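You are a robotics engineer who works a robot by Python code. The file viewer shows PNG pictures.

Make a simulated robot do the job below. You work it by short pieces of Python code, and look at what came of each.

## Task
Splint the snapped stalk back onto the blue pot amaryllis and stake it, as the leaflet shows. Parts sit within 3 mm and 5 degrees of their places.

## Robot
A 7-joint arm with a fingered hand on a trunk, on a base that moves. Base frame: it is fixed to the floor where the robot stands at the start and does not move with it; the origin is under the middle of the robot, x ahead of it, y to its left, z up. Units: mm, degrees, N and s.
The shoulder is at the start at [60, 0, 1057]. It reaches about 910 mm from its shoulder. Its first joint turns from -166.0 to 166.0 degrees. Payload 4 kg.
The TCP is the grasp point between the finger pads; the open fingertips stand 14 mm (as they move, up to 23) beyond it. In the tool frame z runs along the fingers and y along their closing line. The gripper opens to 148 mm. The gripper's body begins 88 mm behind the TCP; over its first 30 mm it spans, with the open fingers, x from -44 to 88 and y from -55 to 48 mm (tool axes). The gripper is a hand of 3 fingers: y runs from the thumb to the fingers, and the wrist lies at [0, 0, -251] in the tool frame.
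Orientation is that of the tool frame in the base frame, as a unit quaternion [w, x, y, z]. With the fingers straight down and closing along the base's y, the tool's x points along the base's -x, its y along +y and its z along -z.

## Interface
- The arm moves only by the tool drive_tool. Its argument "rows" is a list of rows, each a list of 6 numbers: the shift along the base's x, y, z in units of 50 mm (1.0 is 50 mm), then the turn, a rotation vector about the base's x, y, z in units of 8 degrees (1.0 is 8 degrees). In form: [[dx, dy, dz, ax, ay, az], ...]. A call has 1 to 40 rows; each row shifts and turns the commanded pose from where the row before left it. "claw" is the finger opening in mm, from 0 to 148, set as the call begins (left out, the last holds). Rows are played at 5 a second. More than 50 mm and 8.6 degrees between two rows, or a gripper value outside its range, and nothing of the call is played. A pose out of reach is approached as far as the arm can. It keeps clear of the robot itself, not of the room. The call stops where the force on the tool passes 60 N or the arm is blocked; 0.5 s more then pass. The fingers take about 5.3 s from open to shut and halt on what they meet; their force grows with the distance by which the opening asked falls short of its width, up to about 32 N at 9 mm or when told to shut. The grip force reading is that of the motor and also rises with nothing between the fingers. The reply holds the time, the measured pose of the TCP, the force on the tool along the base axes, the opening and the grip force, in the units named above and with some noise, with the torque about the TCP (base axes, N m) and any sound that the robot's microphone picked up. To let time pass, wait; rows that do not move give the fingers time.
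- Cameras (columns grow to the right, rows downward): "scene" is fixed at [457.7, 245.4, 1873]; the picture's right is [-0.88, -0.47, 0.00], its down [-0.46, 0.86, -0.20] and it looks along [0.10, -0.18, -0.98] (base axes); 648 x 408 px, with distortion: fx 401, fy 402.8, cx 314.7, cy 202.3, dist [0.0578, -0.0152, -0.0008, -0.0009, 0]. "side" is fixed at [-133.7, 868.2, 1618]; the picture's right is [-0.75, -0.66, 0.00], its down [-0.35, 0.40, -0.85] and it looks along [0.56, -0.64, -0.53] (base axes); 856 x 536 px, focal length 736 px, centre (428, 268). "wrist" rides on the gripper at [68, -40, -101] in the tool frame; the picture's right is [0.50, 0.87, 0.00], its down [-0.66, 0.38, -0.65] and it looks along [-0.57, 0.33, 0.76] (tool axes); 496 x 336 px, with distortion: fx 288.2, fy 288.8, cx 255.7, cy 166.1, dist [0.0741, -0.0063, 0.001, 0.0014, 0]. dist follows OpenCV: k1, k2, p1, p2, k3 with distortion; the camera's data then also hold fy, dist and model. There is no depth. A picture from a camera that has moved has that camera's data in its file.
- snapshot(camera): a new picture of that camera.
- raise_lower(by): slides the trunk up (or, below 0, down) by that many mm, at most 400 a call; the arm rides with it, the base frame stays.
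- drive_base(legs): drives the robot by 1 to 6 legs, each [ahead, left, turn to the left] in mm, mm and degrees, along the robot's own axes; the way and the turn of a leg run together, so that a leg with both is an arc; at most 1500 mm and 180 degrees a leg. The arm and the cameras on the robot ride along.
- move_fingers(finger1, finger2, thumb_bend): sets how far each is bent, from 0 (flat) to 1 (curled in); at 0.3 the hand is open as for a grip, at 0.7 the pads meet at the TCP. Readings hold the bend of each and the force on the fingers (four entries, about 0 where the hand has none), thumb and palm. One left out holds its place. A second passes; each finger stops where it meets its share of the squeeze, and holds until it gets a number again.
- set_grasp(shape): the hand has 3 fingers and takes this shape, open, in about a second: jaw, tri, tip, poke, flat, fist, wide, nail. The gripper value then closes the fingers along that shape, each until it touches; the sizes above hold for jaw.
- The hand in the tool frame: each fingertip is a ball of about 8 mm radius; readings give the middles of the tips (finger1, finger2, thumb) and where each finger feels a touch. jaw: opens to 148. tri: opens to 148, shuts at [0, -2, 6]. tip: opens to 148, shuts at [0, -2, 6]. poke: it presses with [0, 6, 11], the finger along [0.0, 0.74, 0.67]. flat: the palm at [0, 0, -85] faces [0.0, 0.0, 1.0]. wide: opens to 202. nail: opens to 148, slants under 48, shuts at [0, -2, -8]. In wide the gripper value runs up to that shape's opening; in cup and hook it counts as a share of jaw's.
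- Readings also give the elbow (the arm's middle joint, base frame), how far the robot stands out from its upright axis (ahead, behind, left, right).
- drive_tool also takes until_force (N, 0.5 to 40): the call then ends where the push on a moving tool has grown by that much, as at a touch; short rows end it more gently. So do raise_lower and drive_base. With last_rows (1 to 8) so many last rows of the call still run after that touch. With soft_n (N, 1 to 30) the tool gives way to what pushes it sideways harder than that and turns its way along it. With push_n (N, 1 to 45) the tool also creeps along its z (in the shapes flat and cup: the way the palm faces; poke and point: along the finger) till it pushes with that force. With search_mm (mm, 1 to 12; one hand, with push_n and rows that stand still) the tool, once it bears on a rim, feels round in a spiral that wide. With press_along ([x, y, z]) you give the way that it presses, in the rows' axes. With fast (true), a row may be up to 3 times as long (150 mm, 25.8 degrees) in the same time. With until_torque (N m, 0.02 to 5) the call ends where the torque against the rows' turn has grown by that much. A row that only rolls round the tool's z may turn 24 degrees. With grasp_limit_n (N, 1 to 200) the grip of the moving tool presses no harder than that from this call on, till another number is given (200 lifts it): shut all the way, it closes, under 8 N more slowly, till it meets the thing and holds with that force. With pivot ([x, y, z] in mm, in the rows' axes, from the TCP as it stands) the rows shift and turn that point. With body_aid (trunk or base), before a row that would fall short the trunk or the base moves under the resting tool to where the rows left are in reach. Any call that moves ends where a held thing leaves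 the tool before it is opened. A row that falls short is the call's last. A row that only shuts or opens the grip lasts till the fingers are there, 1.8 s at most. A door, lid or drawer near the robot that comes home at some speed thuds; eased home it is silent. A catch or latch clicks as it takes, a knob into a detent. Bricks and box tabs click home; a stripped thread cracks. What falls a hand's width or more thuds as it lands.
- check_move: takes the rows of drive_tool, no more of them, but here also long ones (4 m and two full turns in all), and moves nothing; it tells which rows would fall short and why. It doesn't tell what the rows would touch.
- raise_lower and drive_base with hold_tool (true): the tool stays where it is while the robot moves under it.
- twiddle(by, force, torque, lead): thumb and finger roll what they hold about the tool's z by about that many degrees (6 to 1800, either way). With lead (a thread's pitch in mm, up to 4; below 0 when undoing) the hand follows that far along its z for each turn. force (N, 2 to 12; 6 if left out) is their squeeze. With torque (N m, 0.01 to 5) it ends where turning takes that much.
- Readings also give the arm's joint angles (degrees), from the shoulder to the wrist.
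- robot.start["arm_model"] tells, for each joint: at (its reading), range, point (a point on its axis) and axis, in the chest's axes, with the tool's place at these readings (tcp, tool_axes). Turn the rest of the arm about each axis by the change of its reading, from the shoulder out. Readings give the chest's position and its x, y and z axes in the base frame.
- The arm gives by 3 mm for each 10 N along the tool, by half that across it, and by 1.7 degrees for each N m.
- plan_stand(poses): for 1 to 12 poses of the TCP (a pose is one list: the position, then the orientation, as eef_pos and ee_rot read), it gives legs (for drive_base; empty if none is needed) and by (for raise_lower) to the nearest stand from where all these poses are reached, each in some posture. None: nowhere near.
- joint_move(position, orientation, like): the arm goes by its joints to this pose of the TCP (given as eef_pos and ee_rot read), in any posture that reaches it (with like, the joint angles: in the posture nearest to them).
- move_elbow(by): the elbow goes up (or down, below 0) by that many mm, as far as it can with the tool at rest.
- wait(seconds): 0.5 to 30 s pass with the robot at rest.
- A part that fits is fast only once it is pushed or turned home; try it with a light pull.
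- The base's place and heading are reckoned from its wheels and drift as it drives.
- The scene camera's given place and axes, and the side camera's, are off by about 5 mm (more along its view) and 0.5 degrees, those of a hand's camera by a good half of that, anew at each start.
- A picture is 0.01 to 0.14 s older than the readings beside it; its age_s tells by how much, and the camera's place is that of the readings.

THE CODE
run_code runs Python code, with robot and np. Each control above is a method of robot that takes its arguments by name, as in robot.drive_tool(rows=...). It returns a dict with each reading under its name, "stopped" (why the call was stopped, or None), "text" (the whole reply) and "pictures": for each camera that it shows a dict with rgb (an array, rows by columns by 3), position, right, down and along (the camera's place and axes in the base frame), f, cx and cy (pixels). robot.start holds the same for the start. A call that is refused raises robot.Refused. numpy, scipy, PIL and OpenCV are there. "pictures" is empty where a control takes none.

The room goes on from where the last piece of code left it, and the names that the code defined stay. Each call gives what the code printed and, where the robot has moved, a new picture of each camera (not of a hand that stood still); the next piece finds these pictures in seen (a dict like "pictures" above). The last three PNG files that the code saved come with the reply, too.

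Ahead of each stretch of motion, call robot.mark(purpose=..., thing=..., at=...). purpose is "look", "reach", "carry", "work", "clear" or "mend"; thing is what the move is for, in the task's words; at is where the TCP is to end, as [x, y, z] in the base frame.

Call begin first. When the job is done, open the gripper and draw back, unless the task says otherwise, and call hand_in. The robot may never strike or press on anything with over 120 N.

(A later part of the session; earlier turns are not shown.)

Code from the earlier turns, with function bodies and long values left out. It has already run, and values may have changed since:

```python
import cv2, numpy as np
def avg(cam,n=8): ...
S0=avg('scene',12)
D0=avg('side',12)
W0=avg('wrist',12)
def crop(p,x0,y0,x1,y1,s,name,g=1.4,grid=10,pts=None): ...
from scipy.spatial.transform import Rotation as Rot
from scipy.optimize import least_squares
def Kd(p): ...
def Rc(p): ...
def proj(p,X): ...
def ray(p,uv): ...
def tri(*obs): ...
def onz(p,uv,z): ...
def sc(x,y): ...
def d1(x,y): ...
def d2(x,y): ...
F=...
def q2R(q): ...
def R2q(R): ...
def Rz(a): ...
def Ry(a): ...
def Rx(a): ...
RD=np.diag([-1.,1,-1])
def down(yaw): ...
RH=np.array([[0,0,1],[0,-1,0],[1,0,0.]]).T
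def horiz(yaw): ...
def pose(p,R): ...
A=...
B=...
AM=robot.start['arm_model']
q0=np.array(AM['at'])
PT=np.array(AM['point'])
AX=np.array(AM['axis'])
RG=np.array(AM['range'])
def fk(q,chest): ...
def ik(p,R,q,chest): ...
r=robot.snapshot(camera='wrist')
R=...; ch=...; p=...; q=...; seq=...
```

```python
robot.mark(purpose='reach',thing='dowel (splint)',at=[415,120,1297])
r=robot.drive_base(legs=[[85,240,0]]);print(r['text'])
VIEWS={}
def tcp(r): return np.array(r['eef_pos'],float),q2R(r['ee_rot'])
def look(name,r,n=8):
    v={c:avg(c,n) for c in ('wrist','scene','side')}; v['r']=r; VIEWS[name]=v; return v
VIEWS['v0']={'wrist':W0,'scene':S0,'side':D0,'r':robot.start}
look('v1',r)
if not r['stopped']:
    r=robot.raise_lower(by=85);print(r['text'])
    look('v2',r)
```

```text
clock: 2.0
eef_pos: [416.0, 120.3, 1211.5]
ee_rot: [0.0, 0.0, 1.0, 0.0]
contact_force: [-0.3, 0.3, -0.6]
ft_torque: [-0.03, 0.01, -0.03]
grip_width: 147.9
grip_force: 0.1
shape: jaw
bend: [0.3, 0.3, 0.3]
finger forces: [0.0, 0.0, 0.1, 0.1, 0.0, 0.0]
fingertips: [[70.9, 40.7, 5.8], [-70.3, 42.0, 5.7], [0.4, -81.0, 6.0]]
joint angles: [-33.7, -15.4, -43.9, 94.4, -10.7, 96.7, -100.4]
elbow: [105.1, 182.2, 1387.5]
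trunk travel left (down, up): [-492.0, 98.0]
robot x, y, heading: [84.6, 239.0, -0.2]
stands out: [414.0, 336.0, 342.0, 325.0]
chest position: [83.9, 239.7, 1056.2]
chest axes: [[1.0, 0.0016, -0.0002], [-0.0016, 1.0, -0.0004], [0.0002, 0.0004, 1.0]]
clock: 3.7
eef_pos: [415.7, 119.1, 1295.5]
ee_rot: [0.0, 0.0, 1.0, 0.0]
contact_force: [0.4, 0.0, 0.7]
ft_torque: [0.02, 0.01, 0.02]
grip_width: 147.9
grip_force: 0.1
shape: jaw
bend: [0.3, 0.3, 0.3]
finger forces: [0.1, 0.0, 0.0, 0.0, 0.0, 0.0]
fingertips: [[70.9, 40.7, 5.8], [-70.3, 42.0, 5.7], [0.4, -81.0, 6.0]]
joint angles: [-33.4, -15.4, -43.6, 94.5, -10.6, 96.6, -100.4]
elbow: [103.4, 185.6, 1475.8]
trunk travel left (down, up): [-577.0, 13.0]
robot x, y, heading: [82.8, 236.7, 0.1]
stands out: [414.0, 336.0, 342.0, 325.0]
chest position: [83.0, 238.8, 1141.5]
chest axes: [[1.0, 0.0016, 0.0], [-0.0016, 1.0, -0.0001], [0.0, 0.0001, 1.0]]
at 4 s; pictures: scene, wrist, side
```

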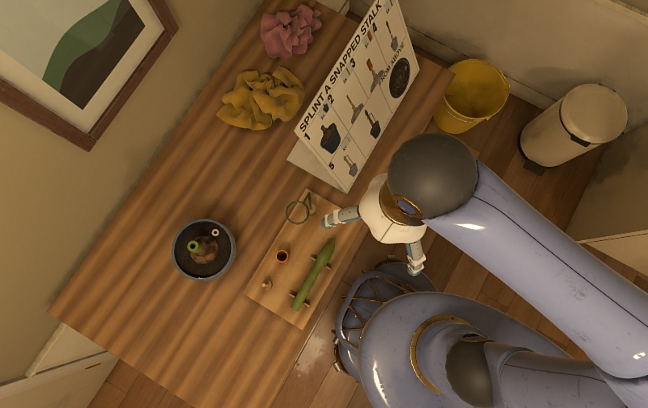

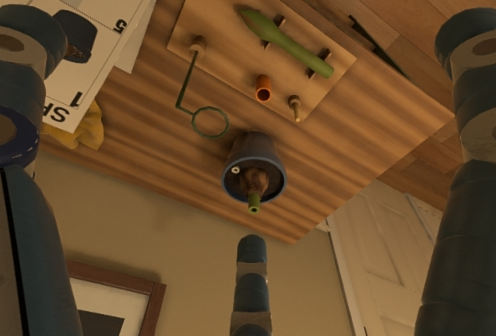

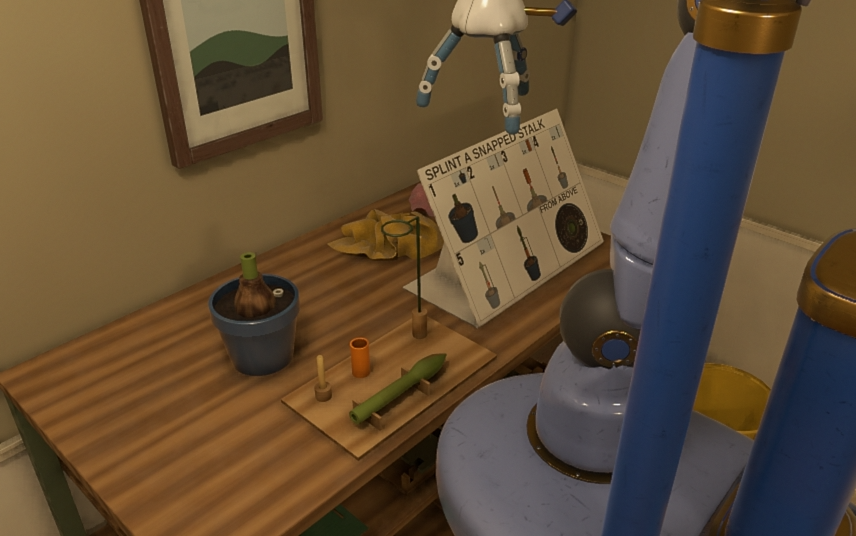

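```python
for k,v in VIEWS.items():
    p,R=tcp(v['r']);w=v['wrist'];print(k,w['position'],R.T@(w['position']-p),w['right'],w['down'],w['along'])
print(seen['wrist']['position'])
W1=VIEWS['v1']['wrist'];W2=VIEWS['v2']['wrist']
crop(W1,130,0,390,215,5,'a.png',g=1.6)
crop(W2,160,0,370,220,6,'b.png',g=1.6)
```

```text
v0 [ 261.9 -158.8 1311.6] [ 68.32 -38.74 -99.8 ] [-0.5   0.87 -0.  ] [0.66 0.38 0.65] [ 0.57  0.33 -0.76]
v1 [ 346.    80.4 1312.7] [  70.   -39.9 -101.2] [-0.5   0.87  0.  ] [0.66 0.38 0.65] [ 0.57  0.33 -0.76]
v2 [ 347.2   80.  1398.4] [  68.5  -39.1 -102.9] [-0.5   0.86 -0.  ] [0.65 0.38 0.65] [ 0.57  0.33 -0.76]
[ 347.2   80.  1398.4]
at 4 s; pictures: a.png, b.png
```

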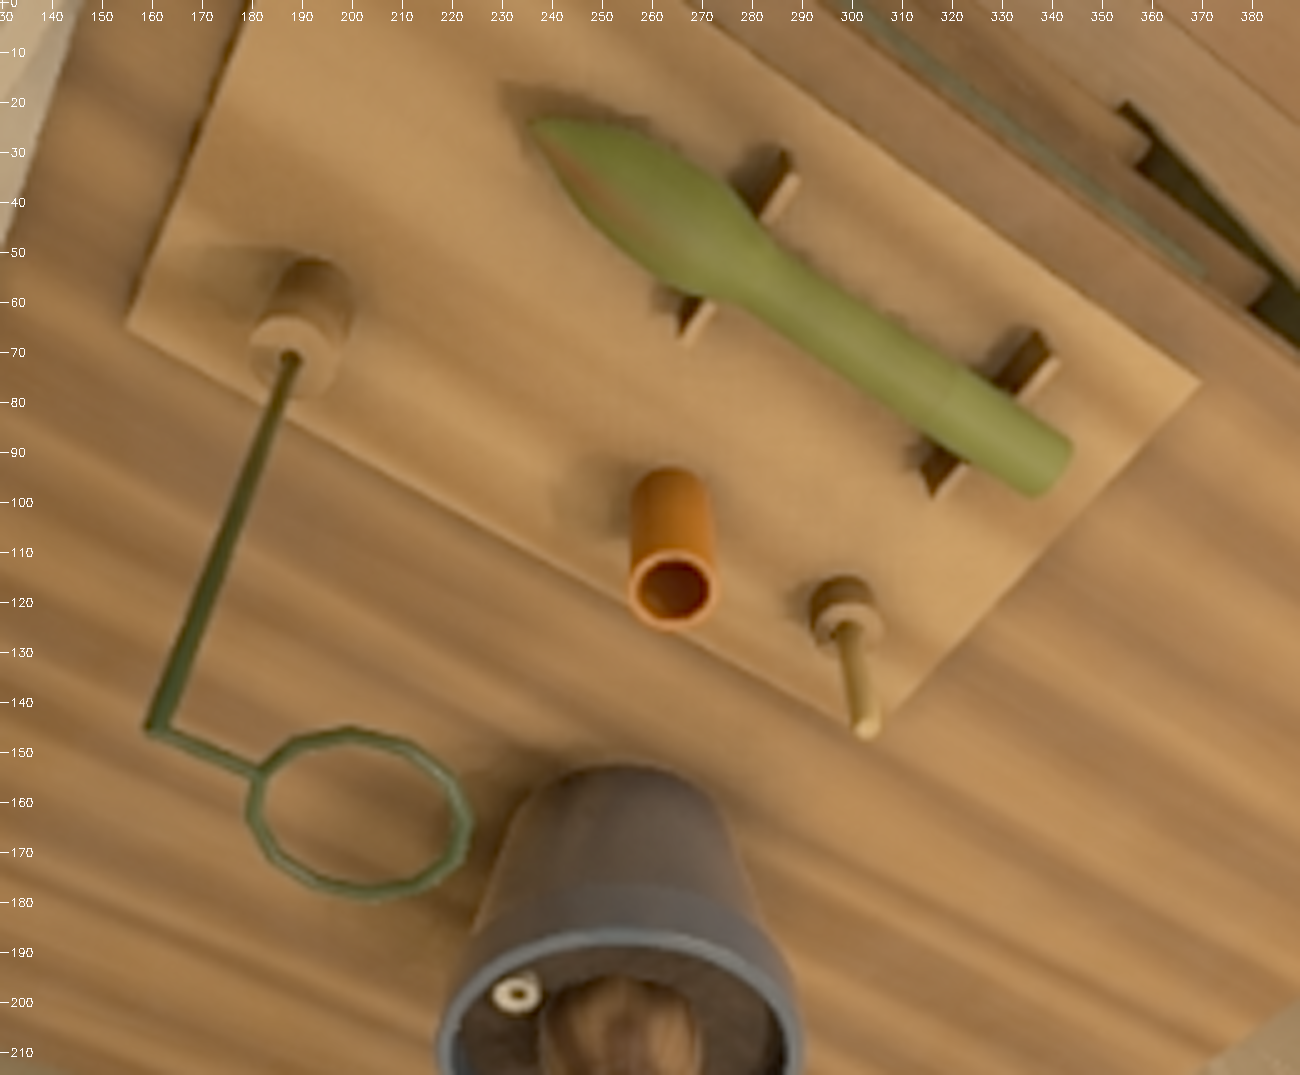

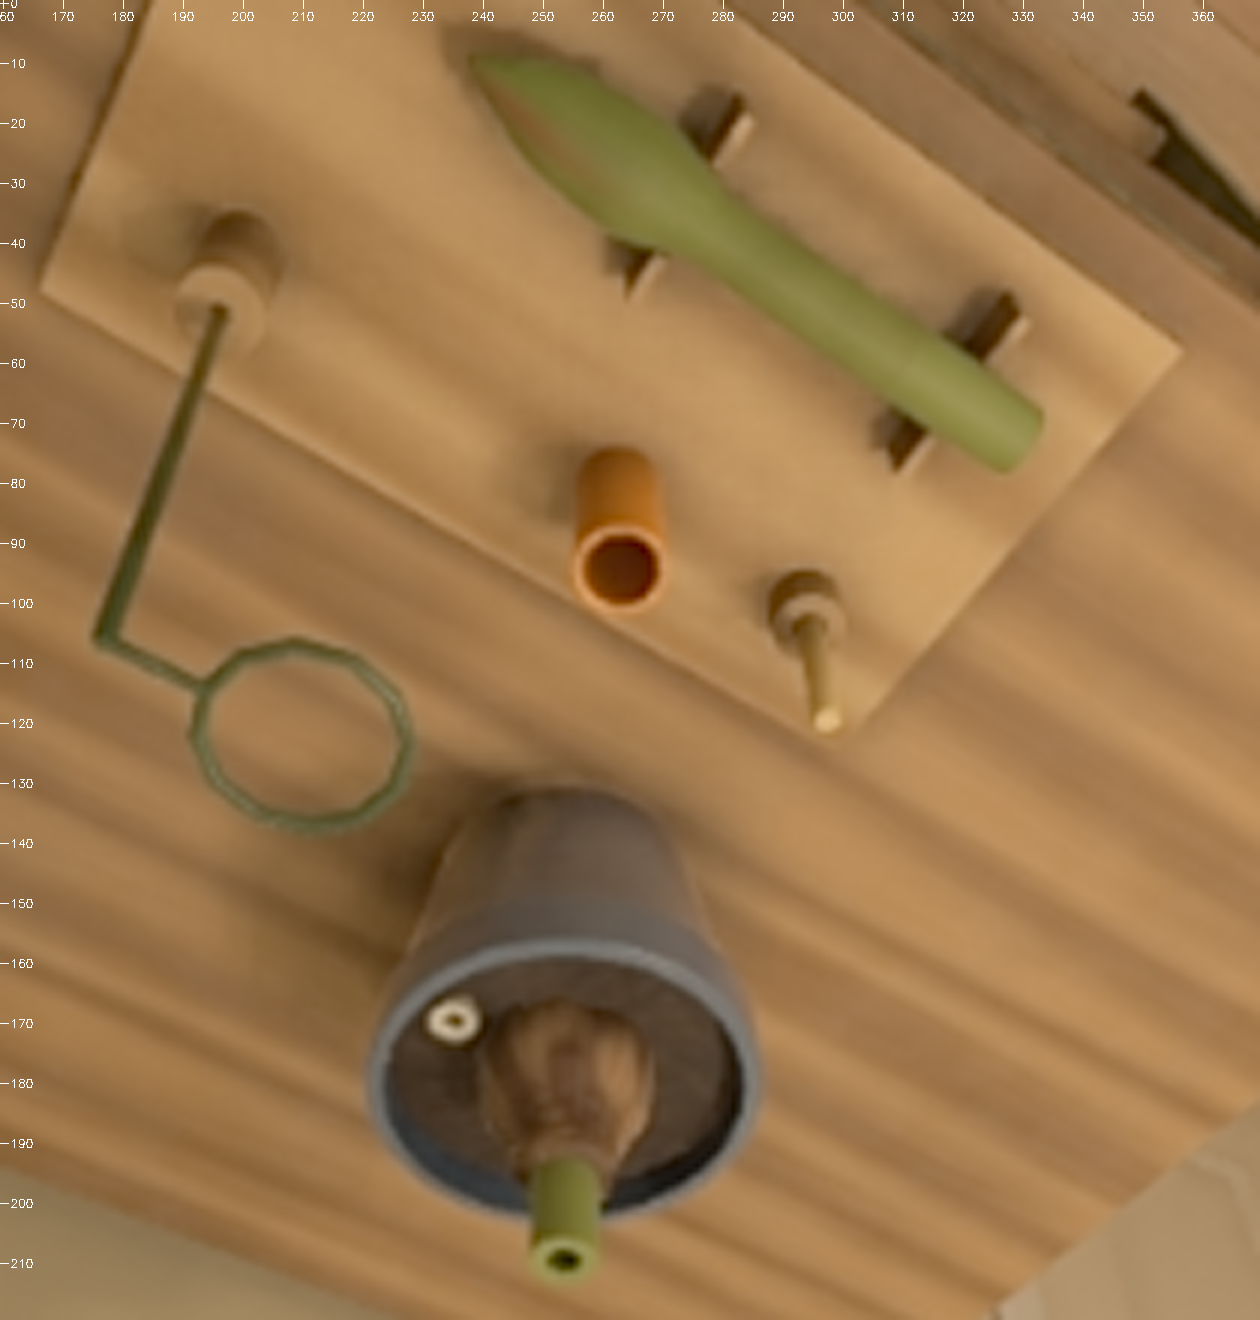

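```python
def ball(p,c,rad,n=40):
    v=c-p['position'];d=np.linalg.norm(v);v=v/d
    a=np.cross(v,[0.3,0.2,1]);a/=np.linalg.norm(a);b=np.cross(v,a)
    t=np.linspace(0,2*np.pi,n,endpoint=False)
    return proj(p,c-v*rad**2/d+rad*np.sqrt(1-rad**2/d**2)*(np.outer(np.cos(t),a)+np.outer(np.sin(t),b)))
def tipsW(r):
    p,R=tcp(r);return np.array(r['fingertips'])@R.T+p
v=VIEWS['v2'];T=tipsW(v['r'])
crop(v['wrist'],0,0,496,336,2.5,'a.png',g=2,grid=20,pts=np.vstack([ball(v['wrist'],c,8) for c in T]))
crop(v['side'],400,40,550,150,8,'b.png',g=1.8,pts=np.vstack([ball(v['side'],c,8,16) for c in T]))
crop(v['scene'],305,190,440,290,8,'c.png',g=1.8,pts=np.vstack([ball(v['scene'],c,8,16) for c in T]))
print(proj(v['wrist'],T),proj(v['side'],T),proj(v['scene'],T))
```

```text
[[453.02  47.02]
 [256.44 244.41]
 [ 59.11  46.82]] [[513.17 128.8 ]
 [424.95 103.24]
 [522.65  92.02]] [[412.57 269.94]
 [324.9  224.15]
 [404.84 174.66]]
at 4 s; pictures: a.png, b.png, c.png
```

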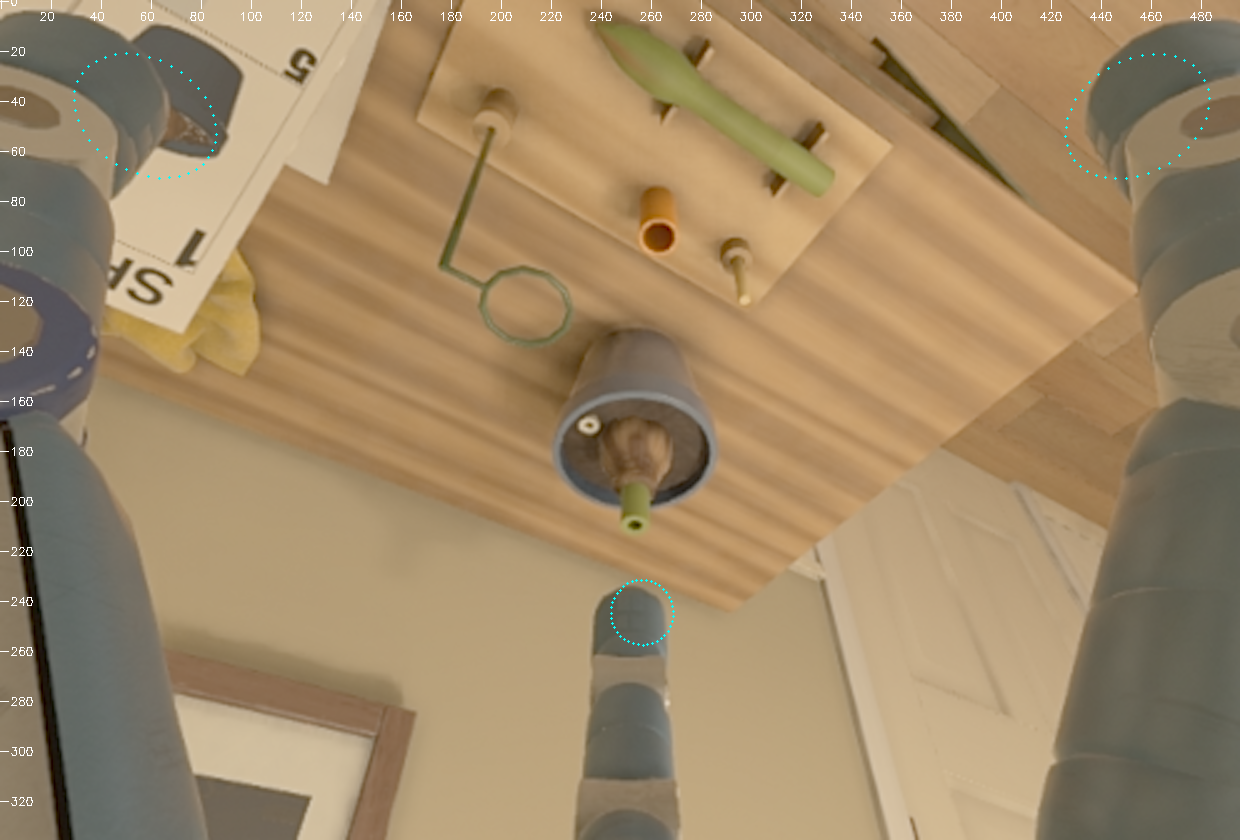

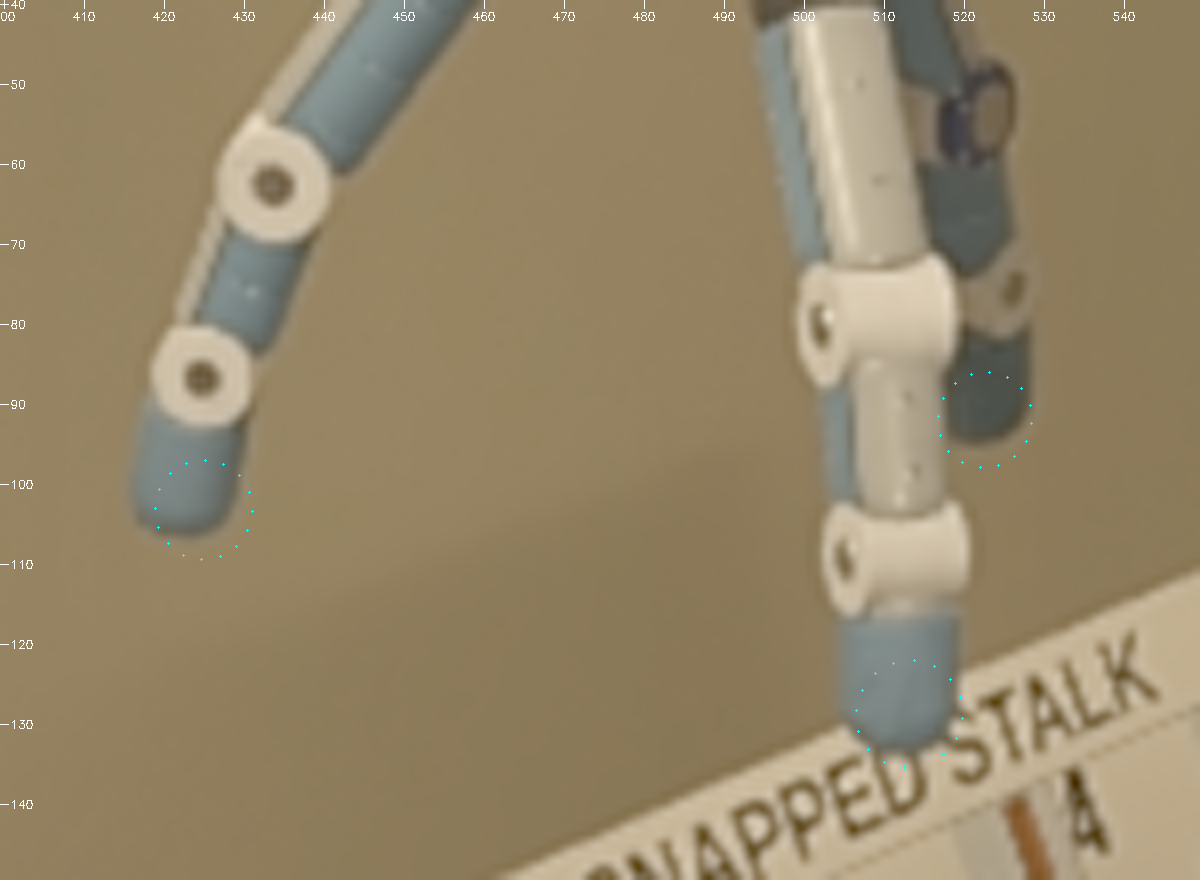

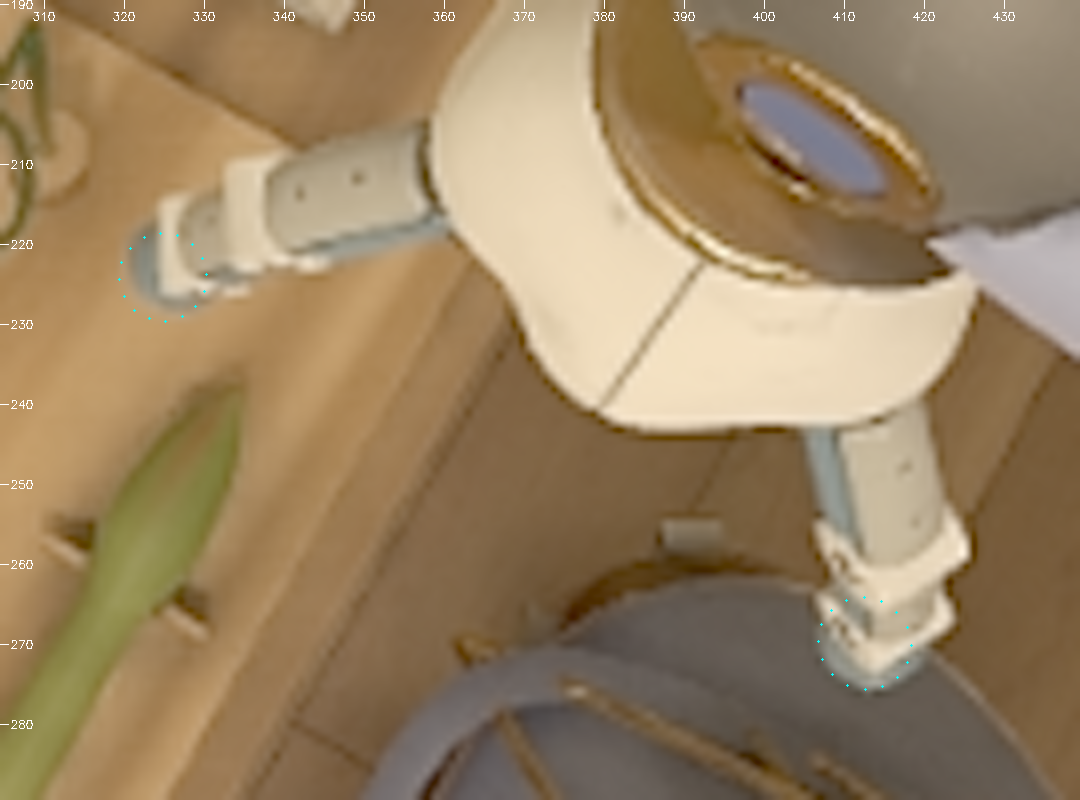

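```python
def U(x0,y0,s): return lambda x,y: np.array([x0+(x+.5)/s-.5,y0+(y+.5)/s-.5])
CAM_T=np.array([68.4,-39.5,-101.]); _a=np.radians(40.8)
_r=np.array([.5,np.sqrt(3)/2,0]);_h=np.array([-np.sqrt(3)/2,.5,0])
CAM_R=np.array([_r,_h*np.cos(_a)-np.array([0,0,1])*np.sin(_a),_h*np.sin(_a)+np.array([0,0,1])*np.cos(_a)])
OBS=[] # (view,cam,name,uv,sigma)
def add(view,cam,d,s=0.35,f=None):
    global OBS
    for k,uv in d.items():
        OBS=[o for o in OBS if not(o[0]==view and o[1]==cam and o[2]==k)]
        OBS.append((view,cam,k,np.array(f(*uv) if f else uv,float),s))
for k,(a,b) in F.items():
    s=0.8 if k in('stalkend','budtip') else .3
    add('v0','scene',{k:a},s);add('v0','side',{k:b},s)
add('v0','scene',{'bA':(879,49),'bB':(1225,251),'bC':(857,902),'bD':(497,682)},.4,sc)
add('v0','wrist',{'dowel':(756,830),'sleeve':(574,704),'stakehole':(252,522),'bA':(54,455),'bB':(373,58),'bC':(1081,499)},.4,U(245,80,6))
add('v0','wrist',{'budtip':(495,333)},.8,U(245,80,6))
add('v0','wrist',{'stump':(549,904),'staketop':(265,459),'ring':(484,537)},.4,U(270,200,9))
add('v1','wrist',{'dowel':(866,728),'sleeve':(672,589),'stakehole':(291,357),'bA':(126,324),'bC':(1203,381),'staketop':(156,728),'ring':(359,812),'socket':(517,994)},.35,U(130,0,5))
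add('v1','wrist',{'budtip':(531,124)},.8,U(130,0,5))
add('v2','wrist',{'dowel':(826,719),'sleeve':(621,569),'stakehole':(220,311),'bA':(39,289),'bC':(1185,350),'staketop':(104,639),'ring':(303,735),'socket':(454,1020),'stump':(563,1259)},.35,U(160,0,6))
add('v2','wrist',{'budtip':(470,58)},.8,U(160,0,6))
add('v2','wrist',{'tip1':(251.7,247.5)},1);add('v2','wrist',{'tip0':(463,40),'tip2':(38,40)},4)
add('v2','side',{'tip0':(511.7,126.7),'tip1':(422.3,100.2),'tip2':(522,89.3)},.7)
add('v2','scene',{'tip0':(413.5,270.2),'tip1':(326,222.7)},.7)
add('v0','side',{'tip0':(656.5,149),'tip1':(569,125.5)},1.2)
add('v0','scene',{'tip0':(506.5,170),'tip1':(430.7,133.7)},1.2)
def rv2R(v): return cv2.Rodrigues(np.radians(np.array(v,float)))[0]
def meas_pose(v):
    p,R=tcp(v['r']);w=v['wrist'];R2=Rc(w).T@CAM_R;p2=w['position']-R2@CAM_T
    return (p+p2)/2,Rot.from_matrix([R,R2]).mean().as_matrix()
def pj(K,d,Rm,o,X):
    c=(X-o)@Rm.T;x=c[...,0]/c[...,2];y=c[...,1]/c[...,2];r2=x*x+y*y;k=1+d[0]*r2+d[1]*r2*r2
    return np.stack([K[0,0]*(x*k+2*d[2]*x*y+d[3]*(r2+2*x*x))+K[0,2],K[1,1]*(y*k+d[2]*(r2+2*y*y)+2*d[3]*x*y)+K[1,2]],-1)
SOL={}
def cam(view,c,sol=None):
    sol=sol or SOL;v=VIEWS[view];p=dict(v[c])
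    if c=='wrist':
        t,R=sol['pose'].get(view) or meas_pose(v)
        M=rv2R(sol['he'][3:])@CAM_R@R.T;p['position']=t+R@(CAM_T+sol['he'][:3])
    else:
        M=rv2R(sol[c][3:])@Rc(p);p['position']=p['position']+sol[c][:3]
    p['right'],p['down'],p['along']=M;return p
def vpose(view): return SOL['pose'].get(view) or meas_pose(VIEWS[view])
EXTRA=lambda pt:[(pt['bA'][2]-pt['bC'][2])/.5,(pt['bB'][2]-pt['bC'][2])/.5,(pt['bD'][2]-pt['bC'][2])/.5]
def BA(verbose=True):
    vs=sorted({o[0] for o in OBS});names=sorted({o[2] for o in OBS if not o[2].startswith('tip')})
    mp={k:meas_pose(VIEWS[k]) for k in vs};KD={c:Kd(VIEWS['v0'][c]) for c in('wrist','scene','side')}
    R0={c:Rc(VIEWS['v0'][c]) for c in('scene','side')}
    X0=[]
    for n in names:
        ob=[(VIEWS[o[0]][o[1]],o[3]) for o in OBS if o[2]==n]
        if n in SOL.get('pt',{}): X0.append(SOL['pt'][n])
        elif n.startswith('T_'): X0.append(np.array([0,0,30.]))
        else: X0.append(tri(*ob)[0] if len(ob)>1 else onz(*ob[0],828))
    x0=np.r_[np.zeros(18+6*len(vs)),np.ravel(X0)]
    def un(x):
        s={'he':x[:6],'scene':x[6:12],'side':x[12:18],'pose':{},'dp':{}}
        for i,k in enumerate(vs):
            d=x[18+6*i:24+6*i];s['dp'][k]=d;s['pose'][k]=(mp[k][0]+d[:3],rv2R(d[3:])@mp[k][1])
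        s['pt']=dict(zip(names,x[18+6*len(vs):].reshape(-1,3)));return s
    def f(x):
        s=un(x);res=[];C={c:(rv2R(s[c][3:])@R0[c],VIEWS['v0'][c]['position']+s[c][:3]) for c in R0}
        H=rv2R(s['he'][3:])@CAM_R
        for vw,c,n,uv,sg in OBS:
            t,R=s['pose'][vw]
            M,o=(H@R.T,t+R@(CAM_T+s['he'][:3])) if c=='wrist' else C[c]
            if n.startswith('tip'): X=t+R@np.array(VIEWS[vw]['r']['fingertips'][int(n[3])])
            elif n.startswith('T_'): X=t+R@s['pt'][n]
            else: X=s['pt'][n]
            res.append((pj(*KD[c],M,o,X)-uv)/sg)
        res+= [s['he']/[3,3,3,.3,.3,.3],s['scene']/[6,6,9,.5,.5,.5],s['side']/[7,7,7,.5,.5,.5]]
        for k in vs: res.append(s['dp'][k]/([2,2,.6,.1,.1,.25] if k=='v0' else [.55,.55,.55,.08,.08,.08]))
        res.append(EXTRA(s['pt']))
        return np.concatenate(res)
    o=least_squares(f,x0,loss='soft_l1',f_scale=2);SOL.update(un(o.x))
    sd=un(np.sqrt(np.abs(np.diag(np.linalg.pinv(o.jac.T@o.jac)))))
    if verbose:
        print('cost',o.cost,len(o.fun)-len(x0))
        for k in('he','scene','side'):print(k,SOL[k],sd[k])
        for n in names:print(n,SOL['pt'][n],sd['pt'][n])
        for ob,e in zip(OBS,o.fun[:2*len(OBS)].reshape(-1,2)):
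            if np.linalg.norm(e)>2.2:print('res',ob[:3],e*ob[4])
BA()
```

```text
cost 23.603326092711654 90
he [-2.73  4.31  3.48  0.04 -0.18  0.2 ] [0.77 0.76 0.75 0.17 0.19 0.17]
scene [-1.43  1.97  7.19  0.09  0.24  0.09] [2.55 2.38 2.77 0.19 0.19 0.2 ]
side [ 5.01 -7.28 -0.96  0.33 -0.16  0.17] [3.64 4.22 3.74 0.21 0.2  0.17]
bA [601.75  35.56 826.92] [2.01 1.54 2.48]
bB [423.11  42.45 826.81] [1.64 1.47 2.5 ]
bC [434.51 361.2  826.92] [1.72 1.9  2.48]
bD [612.36 354.94 826.92] [2.32 1.99 2.53]
budtip [470.51 121.27 852.09] [1.65 1.38 2.59]
dowel [567.29 305.8  907.69] [1.67 1.37 2.06]
ring [ 560.35  137.13 1062.15] [1.2  0.9  1.33]
sleeve [564.25 226.15 887.83] [1.64 1.28 2.12]
socket [726.18 253.9  929.63] [2.16 1.47 2.26]
stakehole [559.09  86.84 877.03] [1.65 1.28 2.21]
staketop [ 559.25   90.71 1063.12] [1.21 0.92 1.33]
stalkend [478.08 324.78 852.13] [2.25 2.03 3.23]
stump [ 727.93  300.74 1019.07] [2.01 1.43 1.91]
res ('v0', 'scene', 'staketop') [-0.27  0.64]
res ('v2', 'scene', 'tip0') [-0.4  -1.67]
at 4 s; pictures: none, as the robot has not moved
```

```python
from math import comb
def bez(ctrl):
    ctrl=np.array(ctrl,float);n=len(ctrl)-1
    return lambda s: sum(comb(n,i)*s**i*(1-s)**(n-i)*ctrl[i] for i in range(n+1))
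def rotpath(R0,R1,a=0,b=1):
    rv=Rot.from_matrix(R1@R0.T).as_rotvec()
    return lambda s: Rot.from_rotvec(rv*np.clip((s-a)/(b-a),0,1)).as_matrix()@R0
def mkrows(pf,Rf,vmax=35,wmax=7.5,nmin=3,ramp=.25):
    ss=np.linspace(0,1,201);Ps=np.array([pf(s) for s in ss]);Rs=Rot.from_matrix([Rf(s) for s in ss])
    c=np.maximum(np.linalg.norm(np.diff(Ps,axis=0),axis=1)/vmax,np.degrees((Rs[1:]*Rs[:-1].inv()).magnitude())/wmax)+1e-9
    c=np.r_[0,np.cumsum(c)];n=max(nmin,int(np.ceil(c[-1]/(1-ramp))))
    t=(np.arange(n)+.5)/n;w=np.minimum(1,np.minimum(t,1-t)/ramp);u=np.r_[0,np.cumsum(w)]/w.sum()
    sk=np.interp(u*c[-1],c,ss);rows=[]
    for a,b in zip(sk[:-1],sk[1:]):
        rows.append([float(x) for x in np.r_[(pf(b)-pf(a))/50,np.degrees(Rot.from_matrix(Rf(b)@Rf(a).T).as_rotvec())/8]])
    return rows
CUR={}
CUR['p'],CUR['R']=vpose('v2')
def brief(r):
    print('stopped:',r['stopped'])
    for l in r['text'].split('\n'):
        if not l.startswith(('stands out','chest axes','robot x')):print('  ',l)
def go(p1,R1=None,via=(),ra=0,rb=1,vmax=35,wmax=7.5,nmin=3,check=False,**kw):
    R1=CUR['R'] if R1 is None else R1
    rows=mkrows(bez([CUR['p'],*via,p1]),rotpath(CUR['R'],R1,ra,rb),vmax,wmax,nmin)
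    if check: print(len(rows),robot.check_move(rows=rows)['text']);return
    r=robot.drive_tool(rows=rows,**kw)
    if r['stopped']: CUR['p'],CUR['R']=tcp(r)
    else: CUR['p'],CUR['R']=np.array(p1,float),R1
    brief(r);return r
go([567.3,305.8,950],down(-75),via=[[540,290,1270],[567,306,1120]],check=True)
```

```text
19 every row is in reach
fingertips at the last pose, as now bent (base frame): [[589.0, 385.0, 945.0], [626.0, 247.0, 945.0], [489.0, 284.0, 945.0]]
at 4 s; pictures: scene, wrist, side
```

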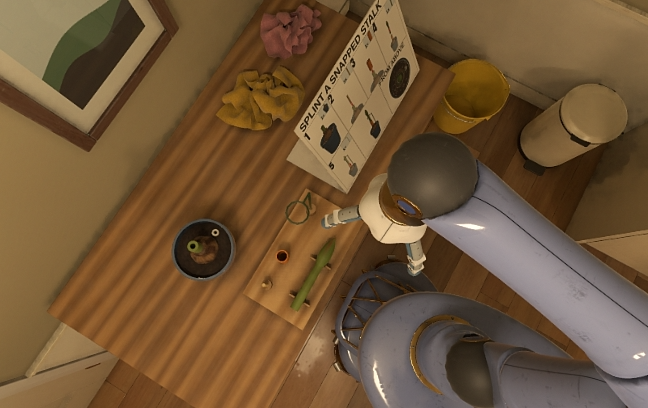

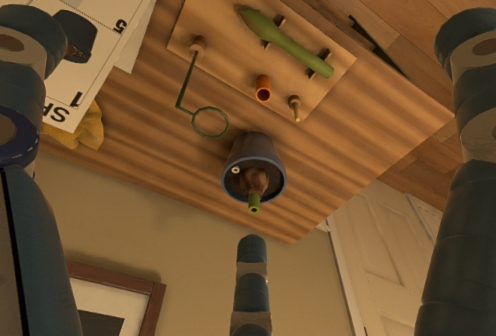

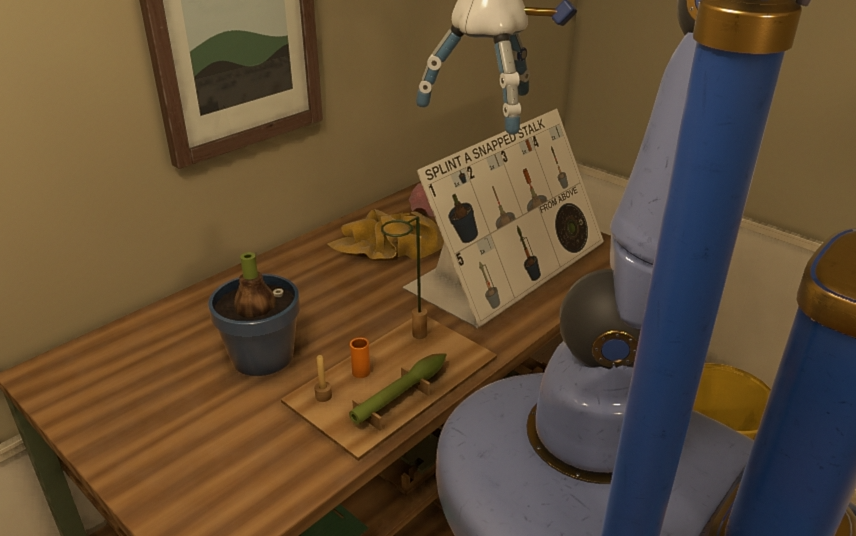

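```python
robot.mark(purpose='reach',thing='dowel (splint)',at=[567,306,945])
r=go([567.3,305.8,945],down(-75),via=[[540,290,1270],[567,306,1120]],claw=26)
v=look('v3',r)
def ov(view,c,x0,y0,x1,y1,s,name,g=1.7,extra=None,grid=10,tips=True):
    p=cam(view,c);t,R=vpose(view)
    X=[(t+R@x if n.startswith('T_') else x) for n,x in SOL['pt'].items()]
    X=[x for x in X if (x-p['position'])@p['along']>.5*np.linalg.norm(x-p['position'])]
    pts=[proj(p,X)] if X else []
    if tips: pts+=[ball(p,t+R@np.array(f),8,24) for f in VIEWS[view]['r']['fingertips']]
    if extra is not None: pts.append(proj(p,extra))
    crop(p,x0,y0,x1,y1,s,name,g=g,pts=np.vstack(pts),grid=grid)
ov('v3','wrist',0,0,496,336,3,'a.png',grid=20)
ov('v3','side',250,230,400,410,6,'b.png')
print(vpose('v3'))
```

```text
stopped: None
   clock: 7.9
   eef_pos: [567.3, 305.7, 945.5]
   ee_rot: [0.001, 0.609, 0.793, 0.001]
   contact_force: [0.1, 0.3, -0.9]
   ft_torque: [-0.02, 0.0, 0.0]
   grip_width: 24.2
   grip_force: 0.0
   shape: jaw
   bend: [0.63, 0.63, 0.63]
   finger forces: [0.0, 0.0, 0.0, 0.0, 0.0, 0.0]
   fingertips: [[18.0, 10.6, 6.0], [-17.5, 9.8, 5.6], [-0.6, -21.2, 6.4]]
   joint angles: [-34.5, 32.3, -32.0, 111.5, 24.6, 42.8, -26.7]
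   elbow: [326.1, 338.8, 1410.3]
   joints allow a turn about the tool's z of: [230.0, -220.0]
   trunk travel left (down, up): [-577.0, 13.0]
   chest position: [83.0, 238.9, 1141.3]
(array([566.91, 306.14, 945.97]), array([[-0.26,  0.97,  0.  ],
       [ 0.97,  0.26,  0.  ],
       [-0.  ,  0.  , -1.  ]]))
at 8 s; pictures: scene, wrist, side, a.png, b.png
```

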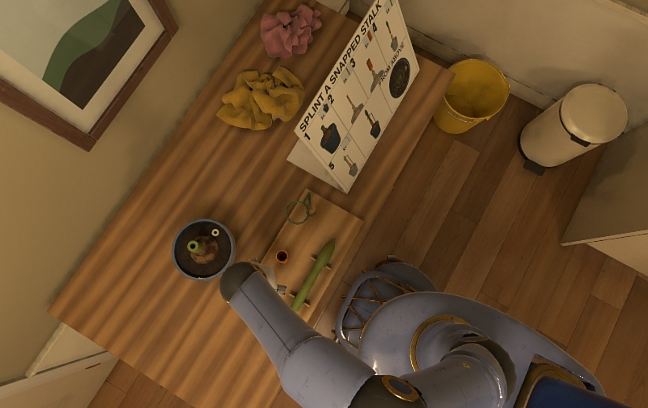

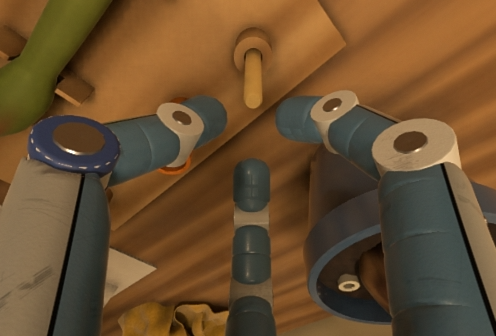

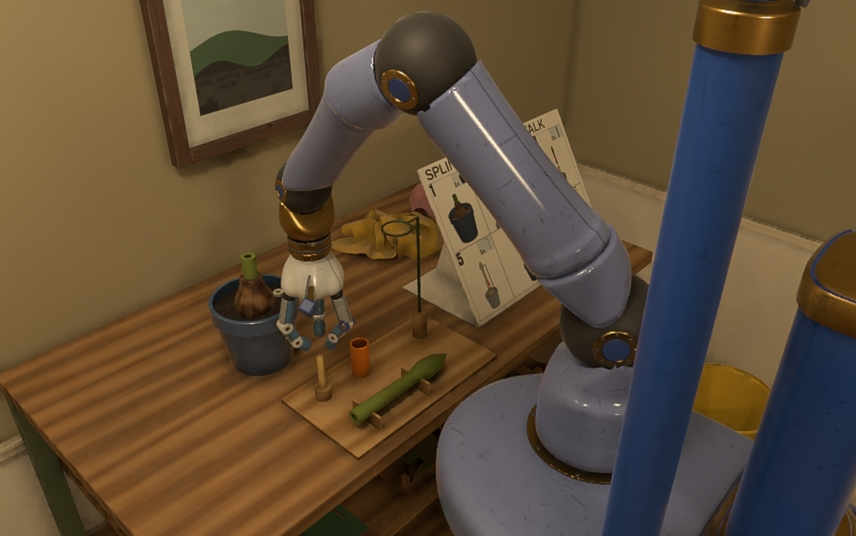

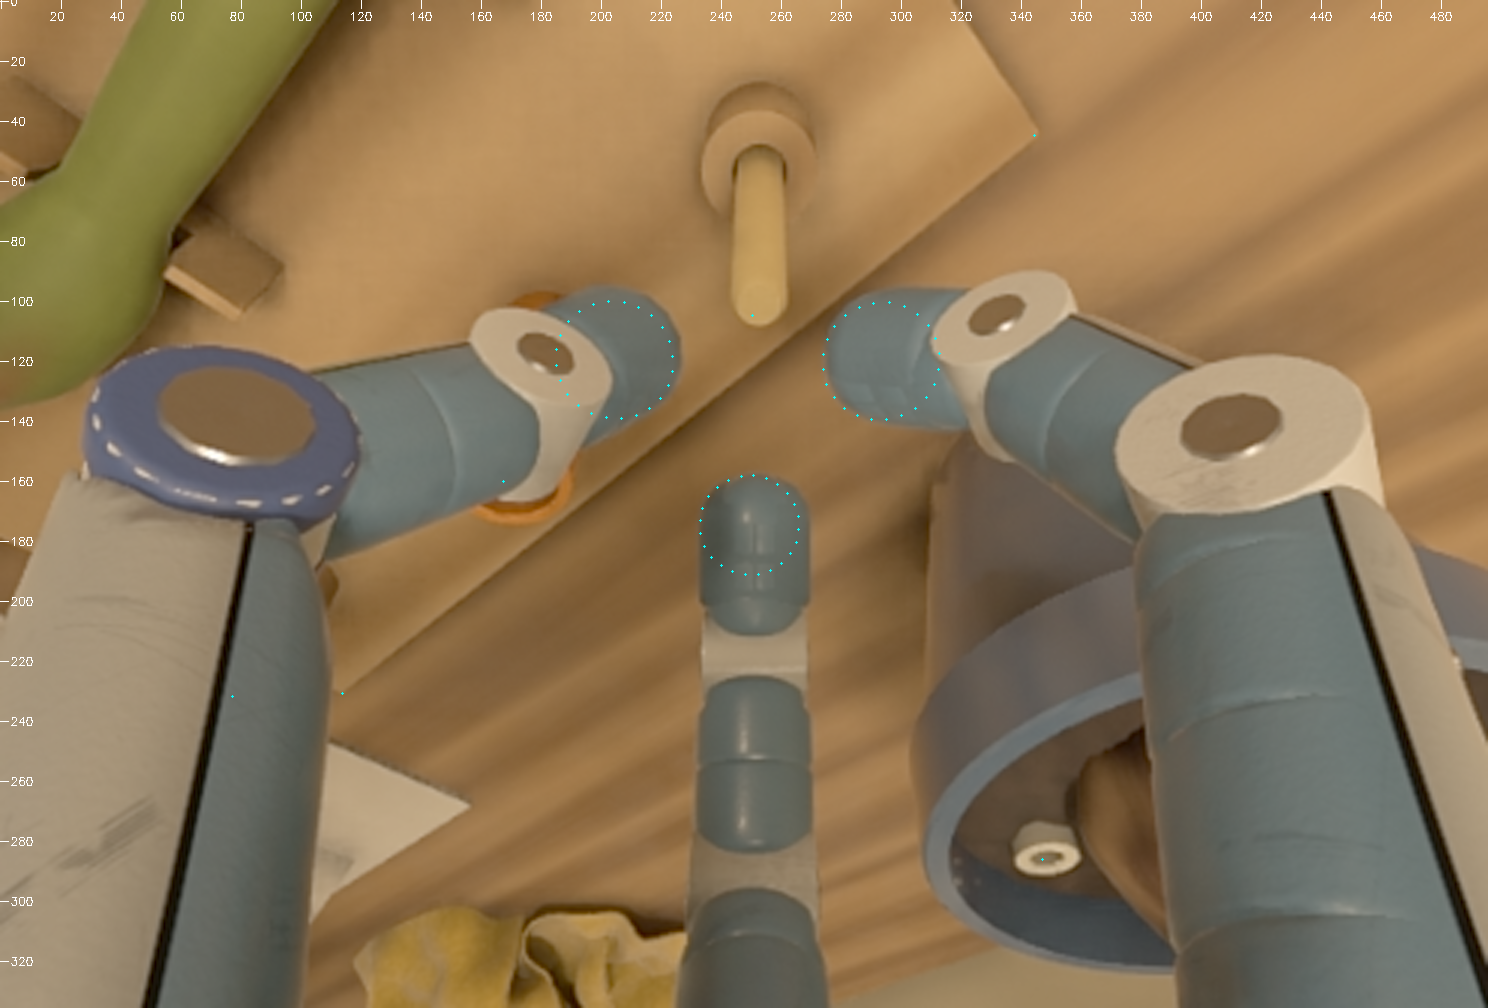

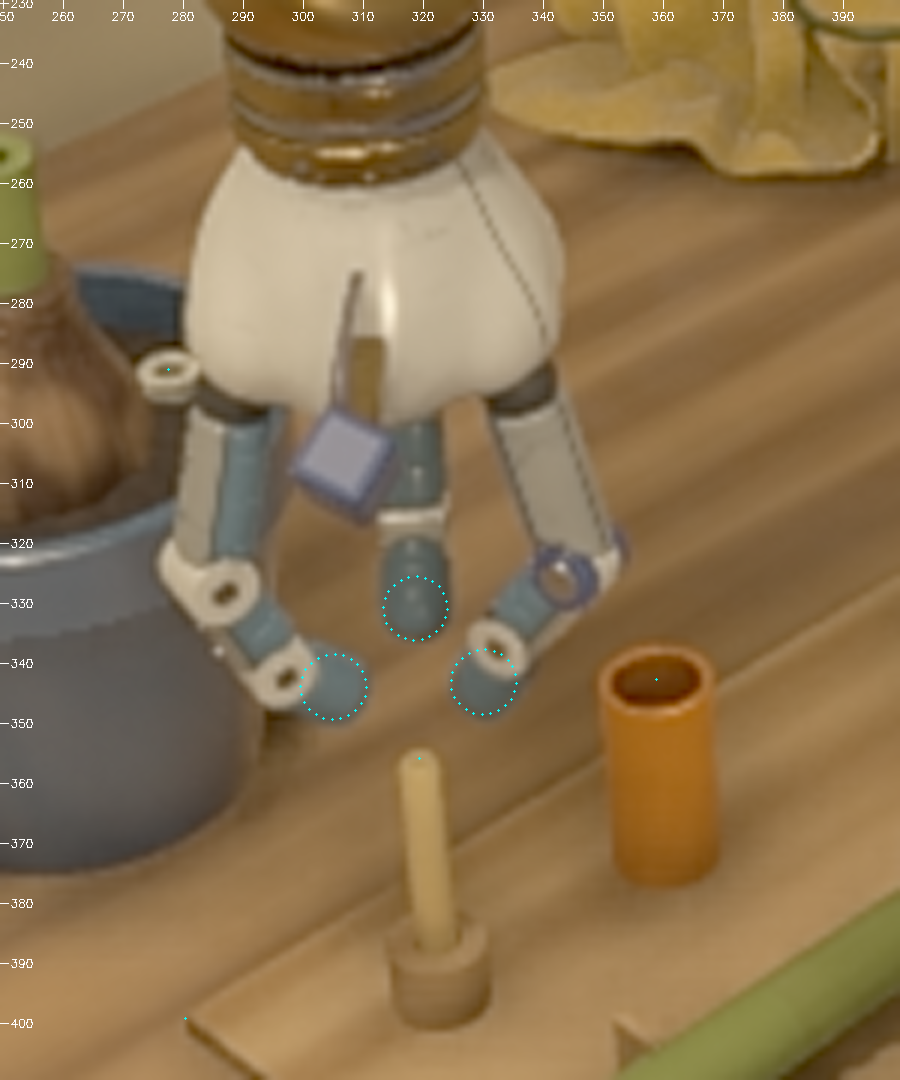

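```python
crop(VIEWS['v3']['wrist'],220,20,290,115,11,'a.png',g=1.0)
crop(VIEWS['v3']['wrist'],325,265,375,300,14,'b.png',g=1.3)
crop(S0,252,272,280,296,30,'c.png',g=1.1,grid=2)
```

```text
at 8 s; pictures: a.png, b.png, c.png
```

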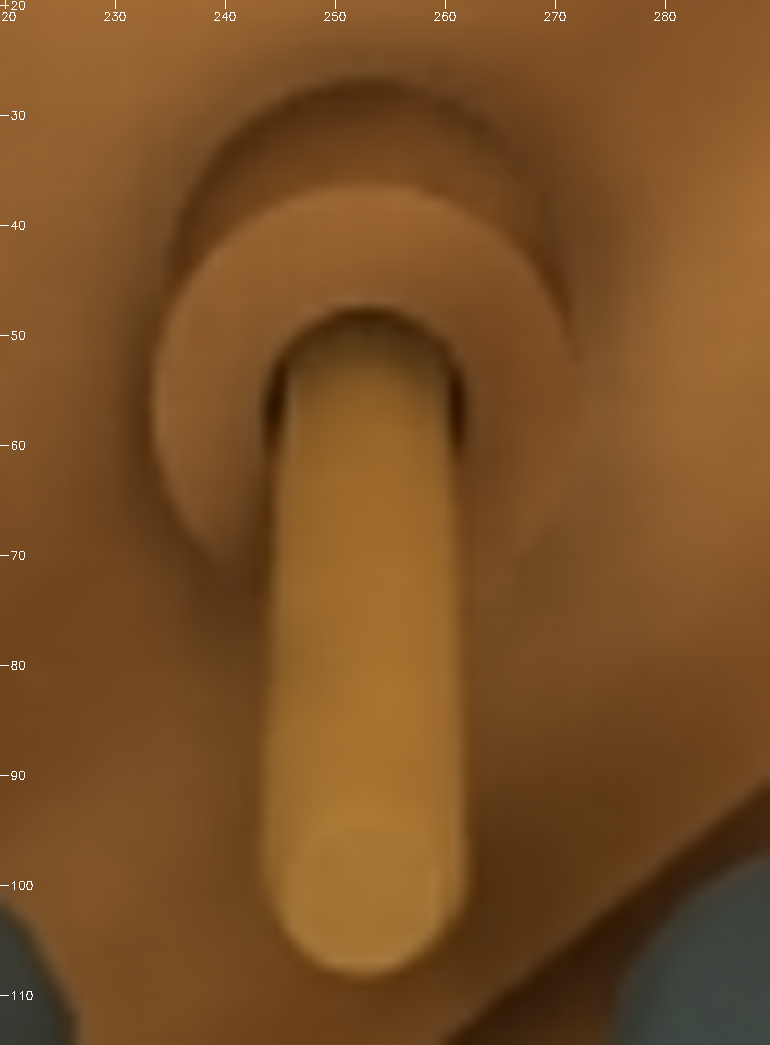

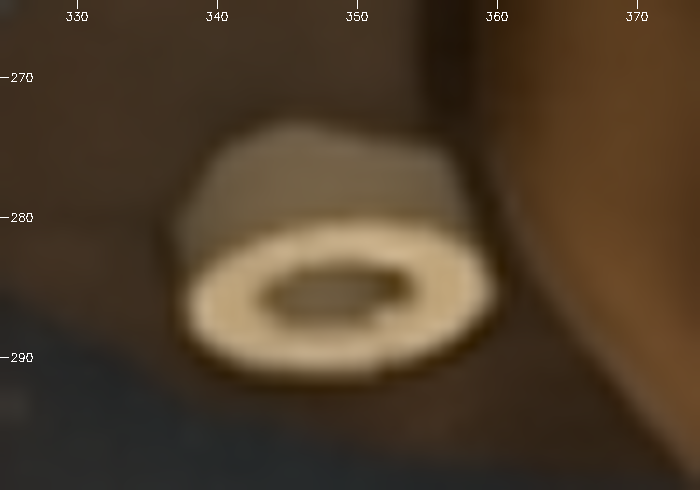

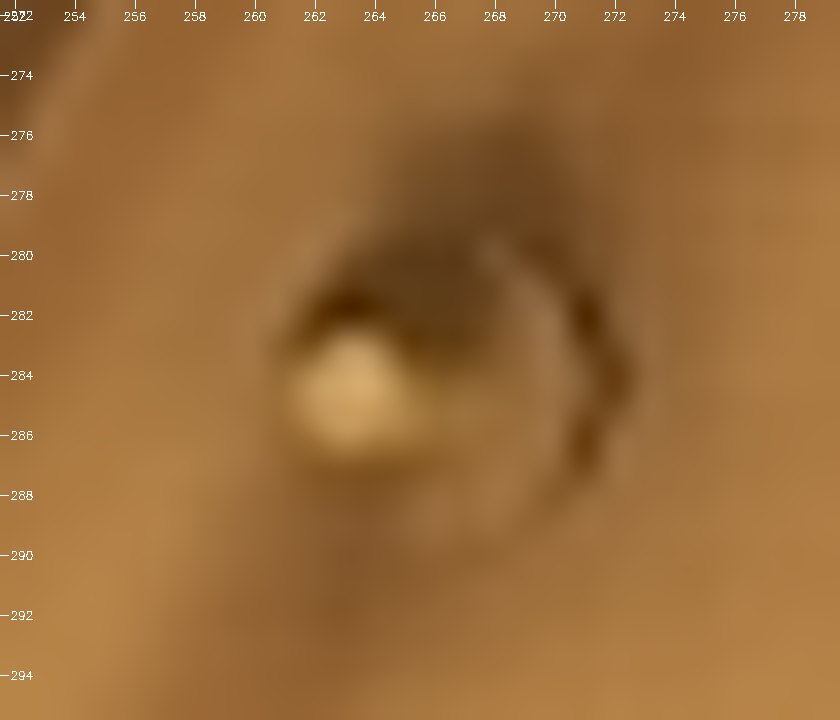

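```python
add('v3','wrist',{'dowel':(252.4,101),'dhole':(252.7,56.3),'socket':(348.7,285.6)},.35)
add('v3','wrist',{'bD':(346,44)},.7)
add('v3','wrist',{'tip0':(295.5,118.5),'tip1':(251,175),'tip2':(204.5,117.5)},1.3)
add('v3','side',{'tip0':(305,344),'tip1':(318.8,330.5),'tip2':(330.2,343)},.6)
add('v0','scene',{'dowel':(263.2,284.6)},.3)
add('v0','side',{'dhole':(322.5,386),'bD':(280.5,400.2)},.5)
add('v2','wrist',{'dhole':(294.3,103.8)},.5);add('v1','wrist',{'dhole':(299.3,125.8)},.5)
BA()
```

```text
cost 31.4870644135061 115
he [-3.88  3.85  3.65  0.02 -0.37  0.28] [0.48 0.5  0.57 0.11 0.13 0.16]
scene [-2.3   1.32  6.45  0.13  0.34  0.22] [2.19 2.13 2.03 0.15 0.14 0.17]
side [ 3.12 -8.84 -0.75  0.34 -0.01  0.19] [2.79 3.42 2.9  0.18 0.17 0.11]
bA [602.39  36.87 826.38] [1.23 0.96 1.47]
bB [423.75  43.24 826.26] [1.14 1.11 1.49]
bC [434.13 362.33 826.34] [0.89 1.2  1.44]
bD [612.9  355.43 826.18] [1.05 0.77 1.48]
budtip [470.77 122.05 852.18] [1.06 0.99 1.83]
dhole [566.28 307.39 848.04] [0.76 0.7  1.44]
dowel [566.87 307.03 907.78] [0.73 0.65 1.05]
ring [ 560.47  137.83 1062.27] [0.67 0.56 0.75]
sleeve [564.1  227.07 888.09] [0.8  0.71 1.1 ]
socket [725.79 255.27 930.08] [1.   0.84 1.01]
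stakehole [559.31  87.89 877.2 ] [0.92 0.8  1.22]
staketop [ 559.48   91.47 1063.25] [0.72 0.58 0.8 ]
stalkend [477.9  325.36 852.25] [1.75 1.59 2.57]
stump [ 727.42  301.86 1019.37] [1.02 0.84 1.05]
res ('v0', 'scene', 'staketop') [-0.32  0.61]
at 8 s; pictures: none, as the robot has not moved
```

```python
robot.mark(purpose='reach',thing='dowel (splint)',at=[566.8,307,900])
print(vpose('v3')[0])
r=go([566.8,306.8,900],vmax=18,claw=20)
r=robot.drive_tool(rows=[[0]*6],claw=0,grasp_limit_n=25);brief(r)
v=look('v4',r)
ov('v4','wrist',170,40,340,210,6,'a.png')
```

```text
[567.14 305.93 945.98]
stopped: None
   clock: 9.1
   eef_pos: [567.5, 306.0, 902.3]
   ee_rot: [0.0, 0.608, 0.794, 0.0]
   contact_force: [0.4, 0.2, 0.2]
   ft_torque: [-0.02, 0.01, -0.01]
   grip_width: 19.3
   grip_force: 0.0
   shape: jaw
   bend: [0.65, 0.65, 0.65]
   finger forces: [0.0, 0.1, 0.0, 0.1, 0.0, 0.1]
   fingertips: [[16.2, 9.1, 6.4], [-15.2, 8.5, 5.2], [0.2, -17.0, 5.9]]
   joint angles: [-32.6, 37.8, -29.5, 112.2, 29.7, 37.5, -30.8]
   elbow: [348.2, 351.6, 1387.9]
   joints allow a turn about the tool's z of: [230.0, -220.0]
   trunk travel left (down, up): [-577.0, 13.0]
   chest position: [83.1, 238.8, 1141.8]
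stopped: None
   clock: 10.4
   eef_pos: [567.5, 306.1, 902.4]
   ee_rot: [0.0, 0.608, 0.794, 0.0]
   contact_force: [0.6, 0.2, 0.6]
   mean force: [-0.25, -0.02, 0.0]
   ft_torque: [0.01, -0.01, 0.03]
   grip_width: 5.3
   grip_force: 25.2
   shape: jaw
   bend: [0.69, 0.7, 0.69]
   finger forces: [22.4, 21.9, 0.1, 0.1, 22.2, 0.0]
   fingertips: [[8.9, 6.1, 4.9], [-8.5, 4.8, 5.4], [0.0, -9.2, 4.7]]
   touch: [[4.9, 3.5, 4.8], [-4.0, 2.3, 4.6], [-0.9, -3.9, 5.0]]
   joint angles: [-32.6, 37.8, -29.5, 112.3, 29.7, 37.5, -30.8]
   elbow: [348.7, 348.3, 1389.9]
   joints allow a turn about the tool's z of: [230.0, -220.0]
   trunk travel left (down, up): [-577.0, 13.0]
   chest position: [83.1, 238.9, 1141.8]
at 10 s; pictures: scene, wrist, side, a.png
```

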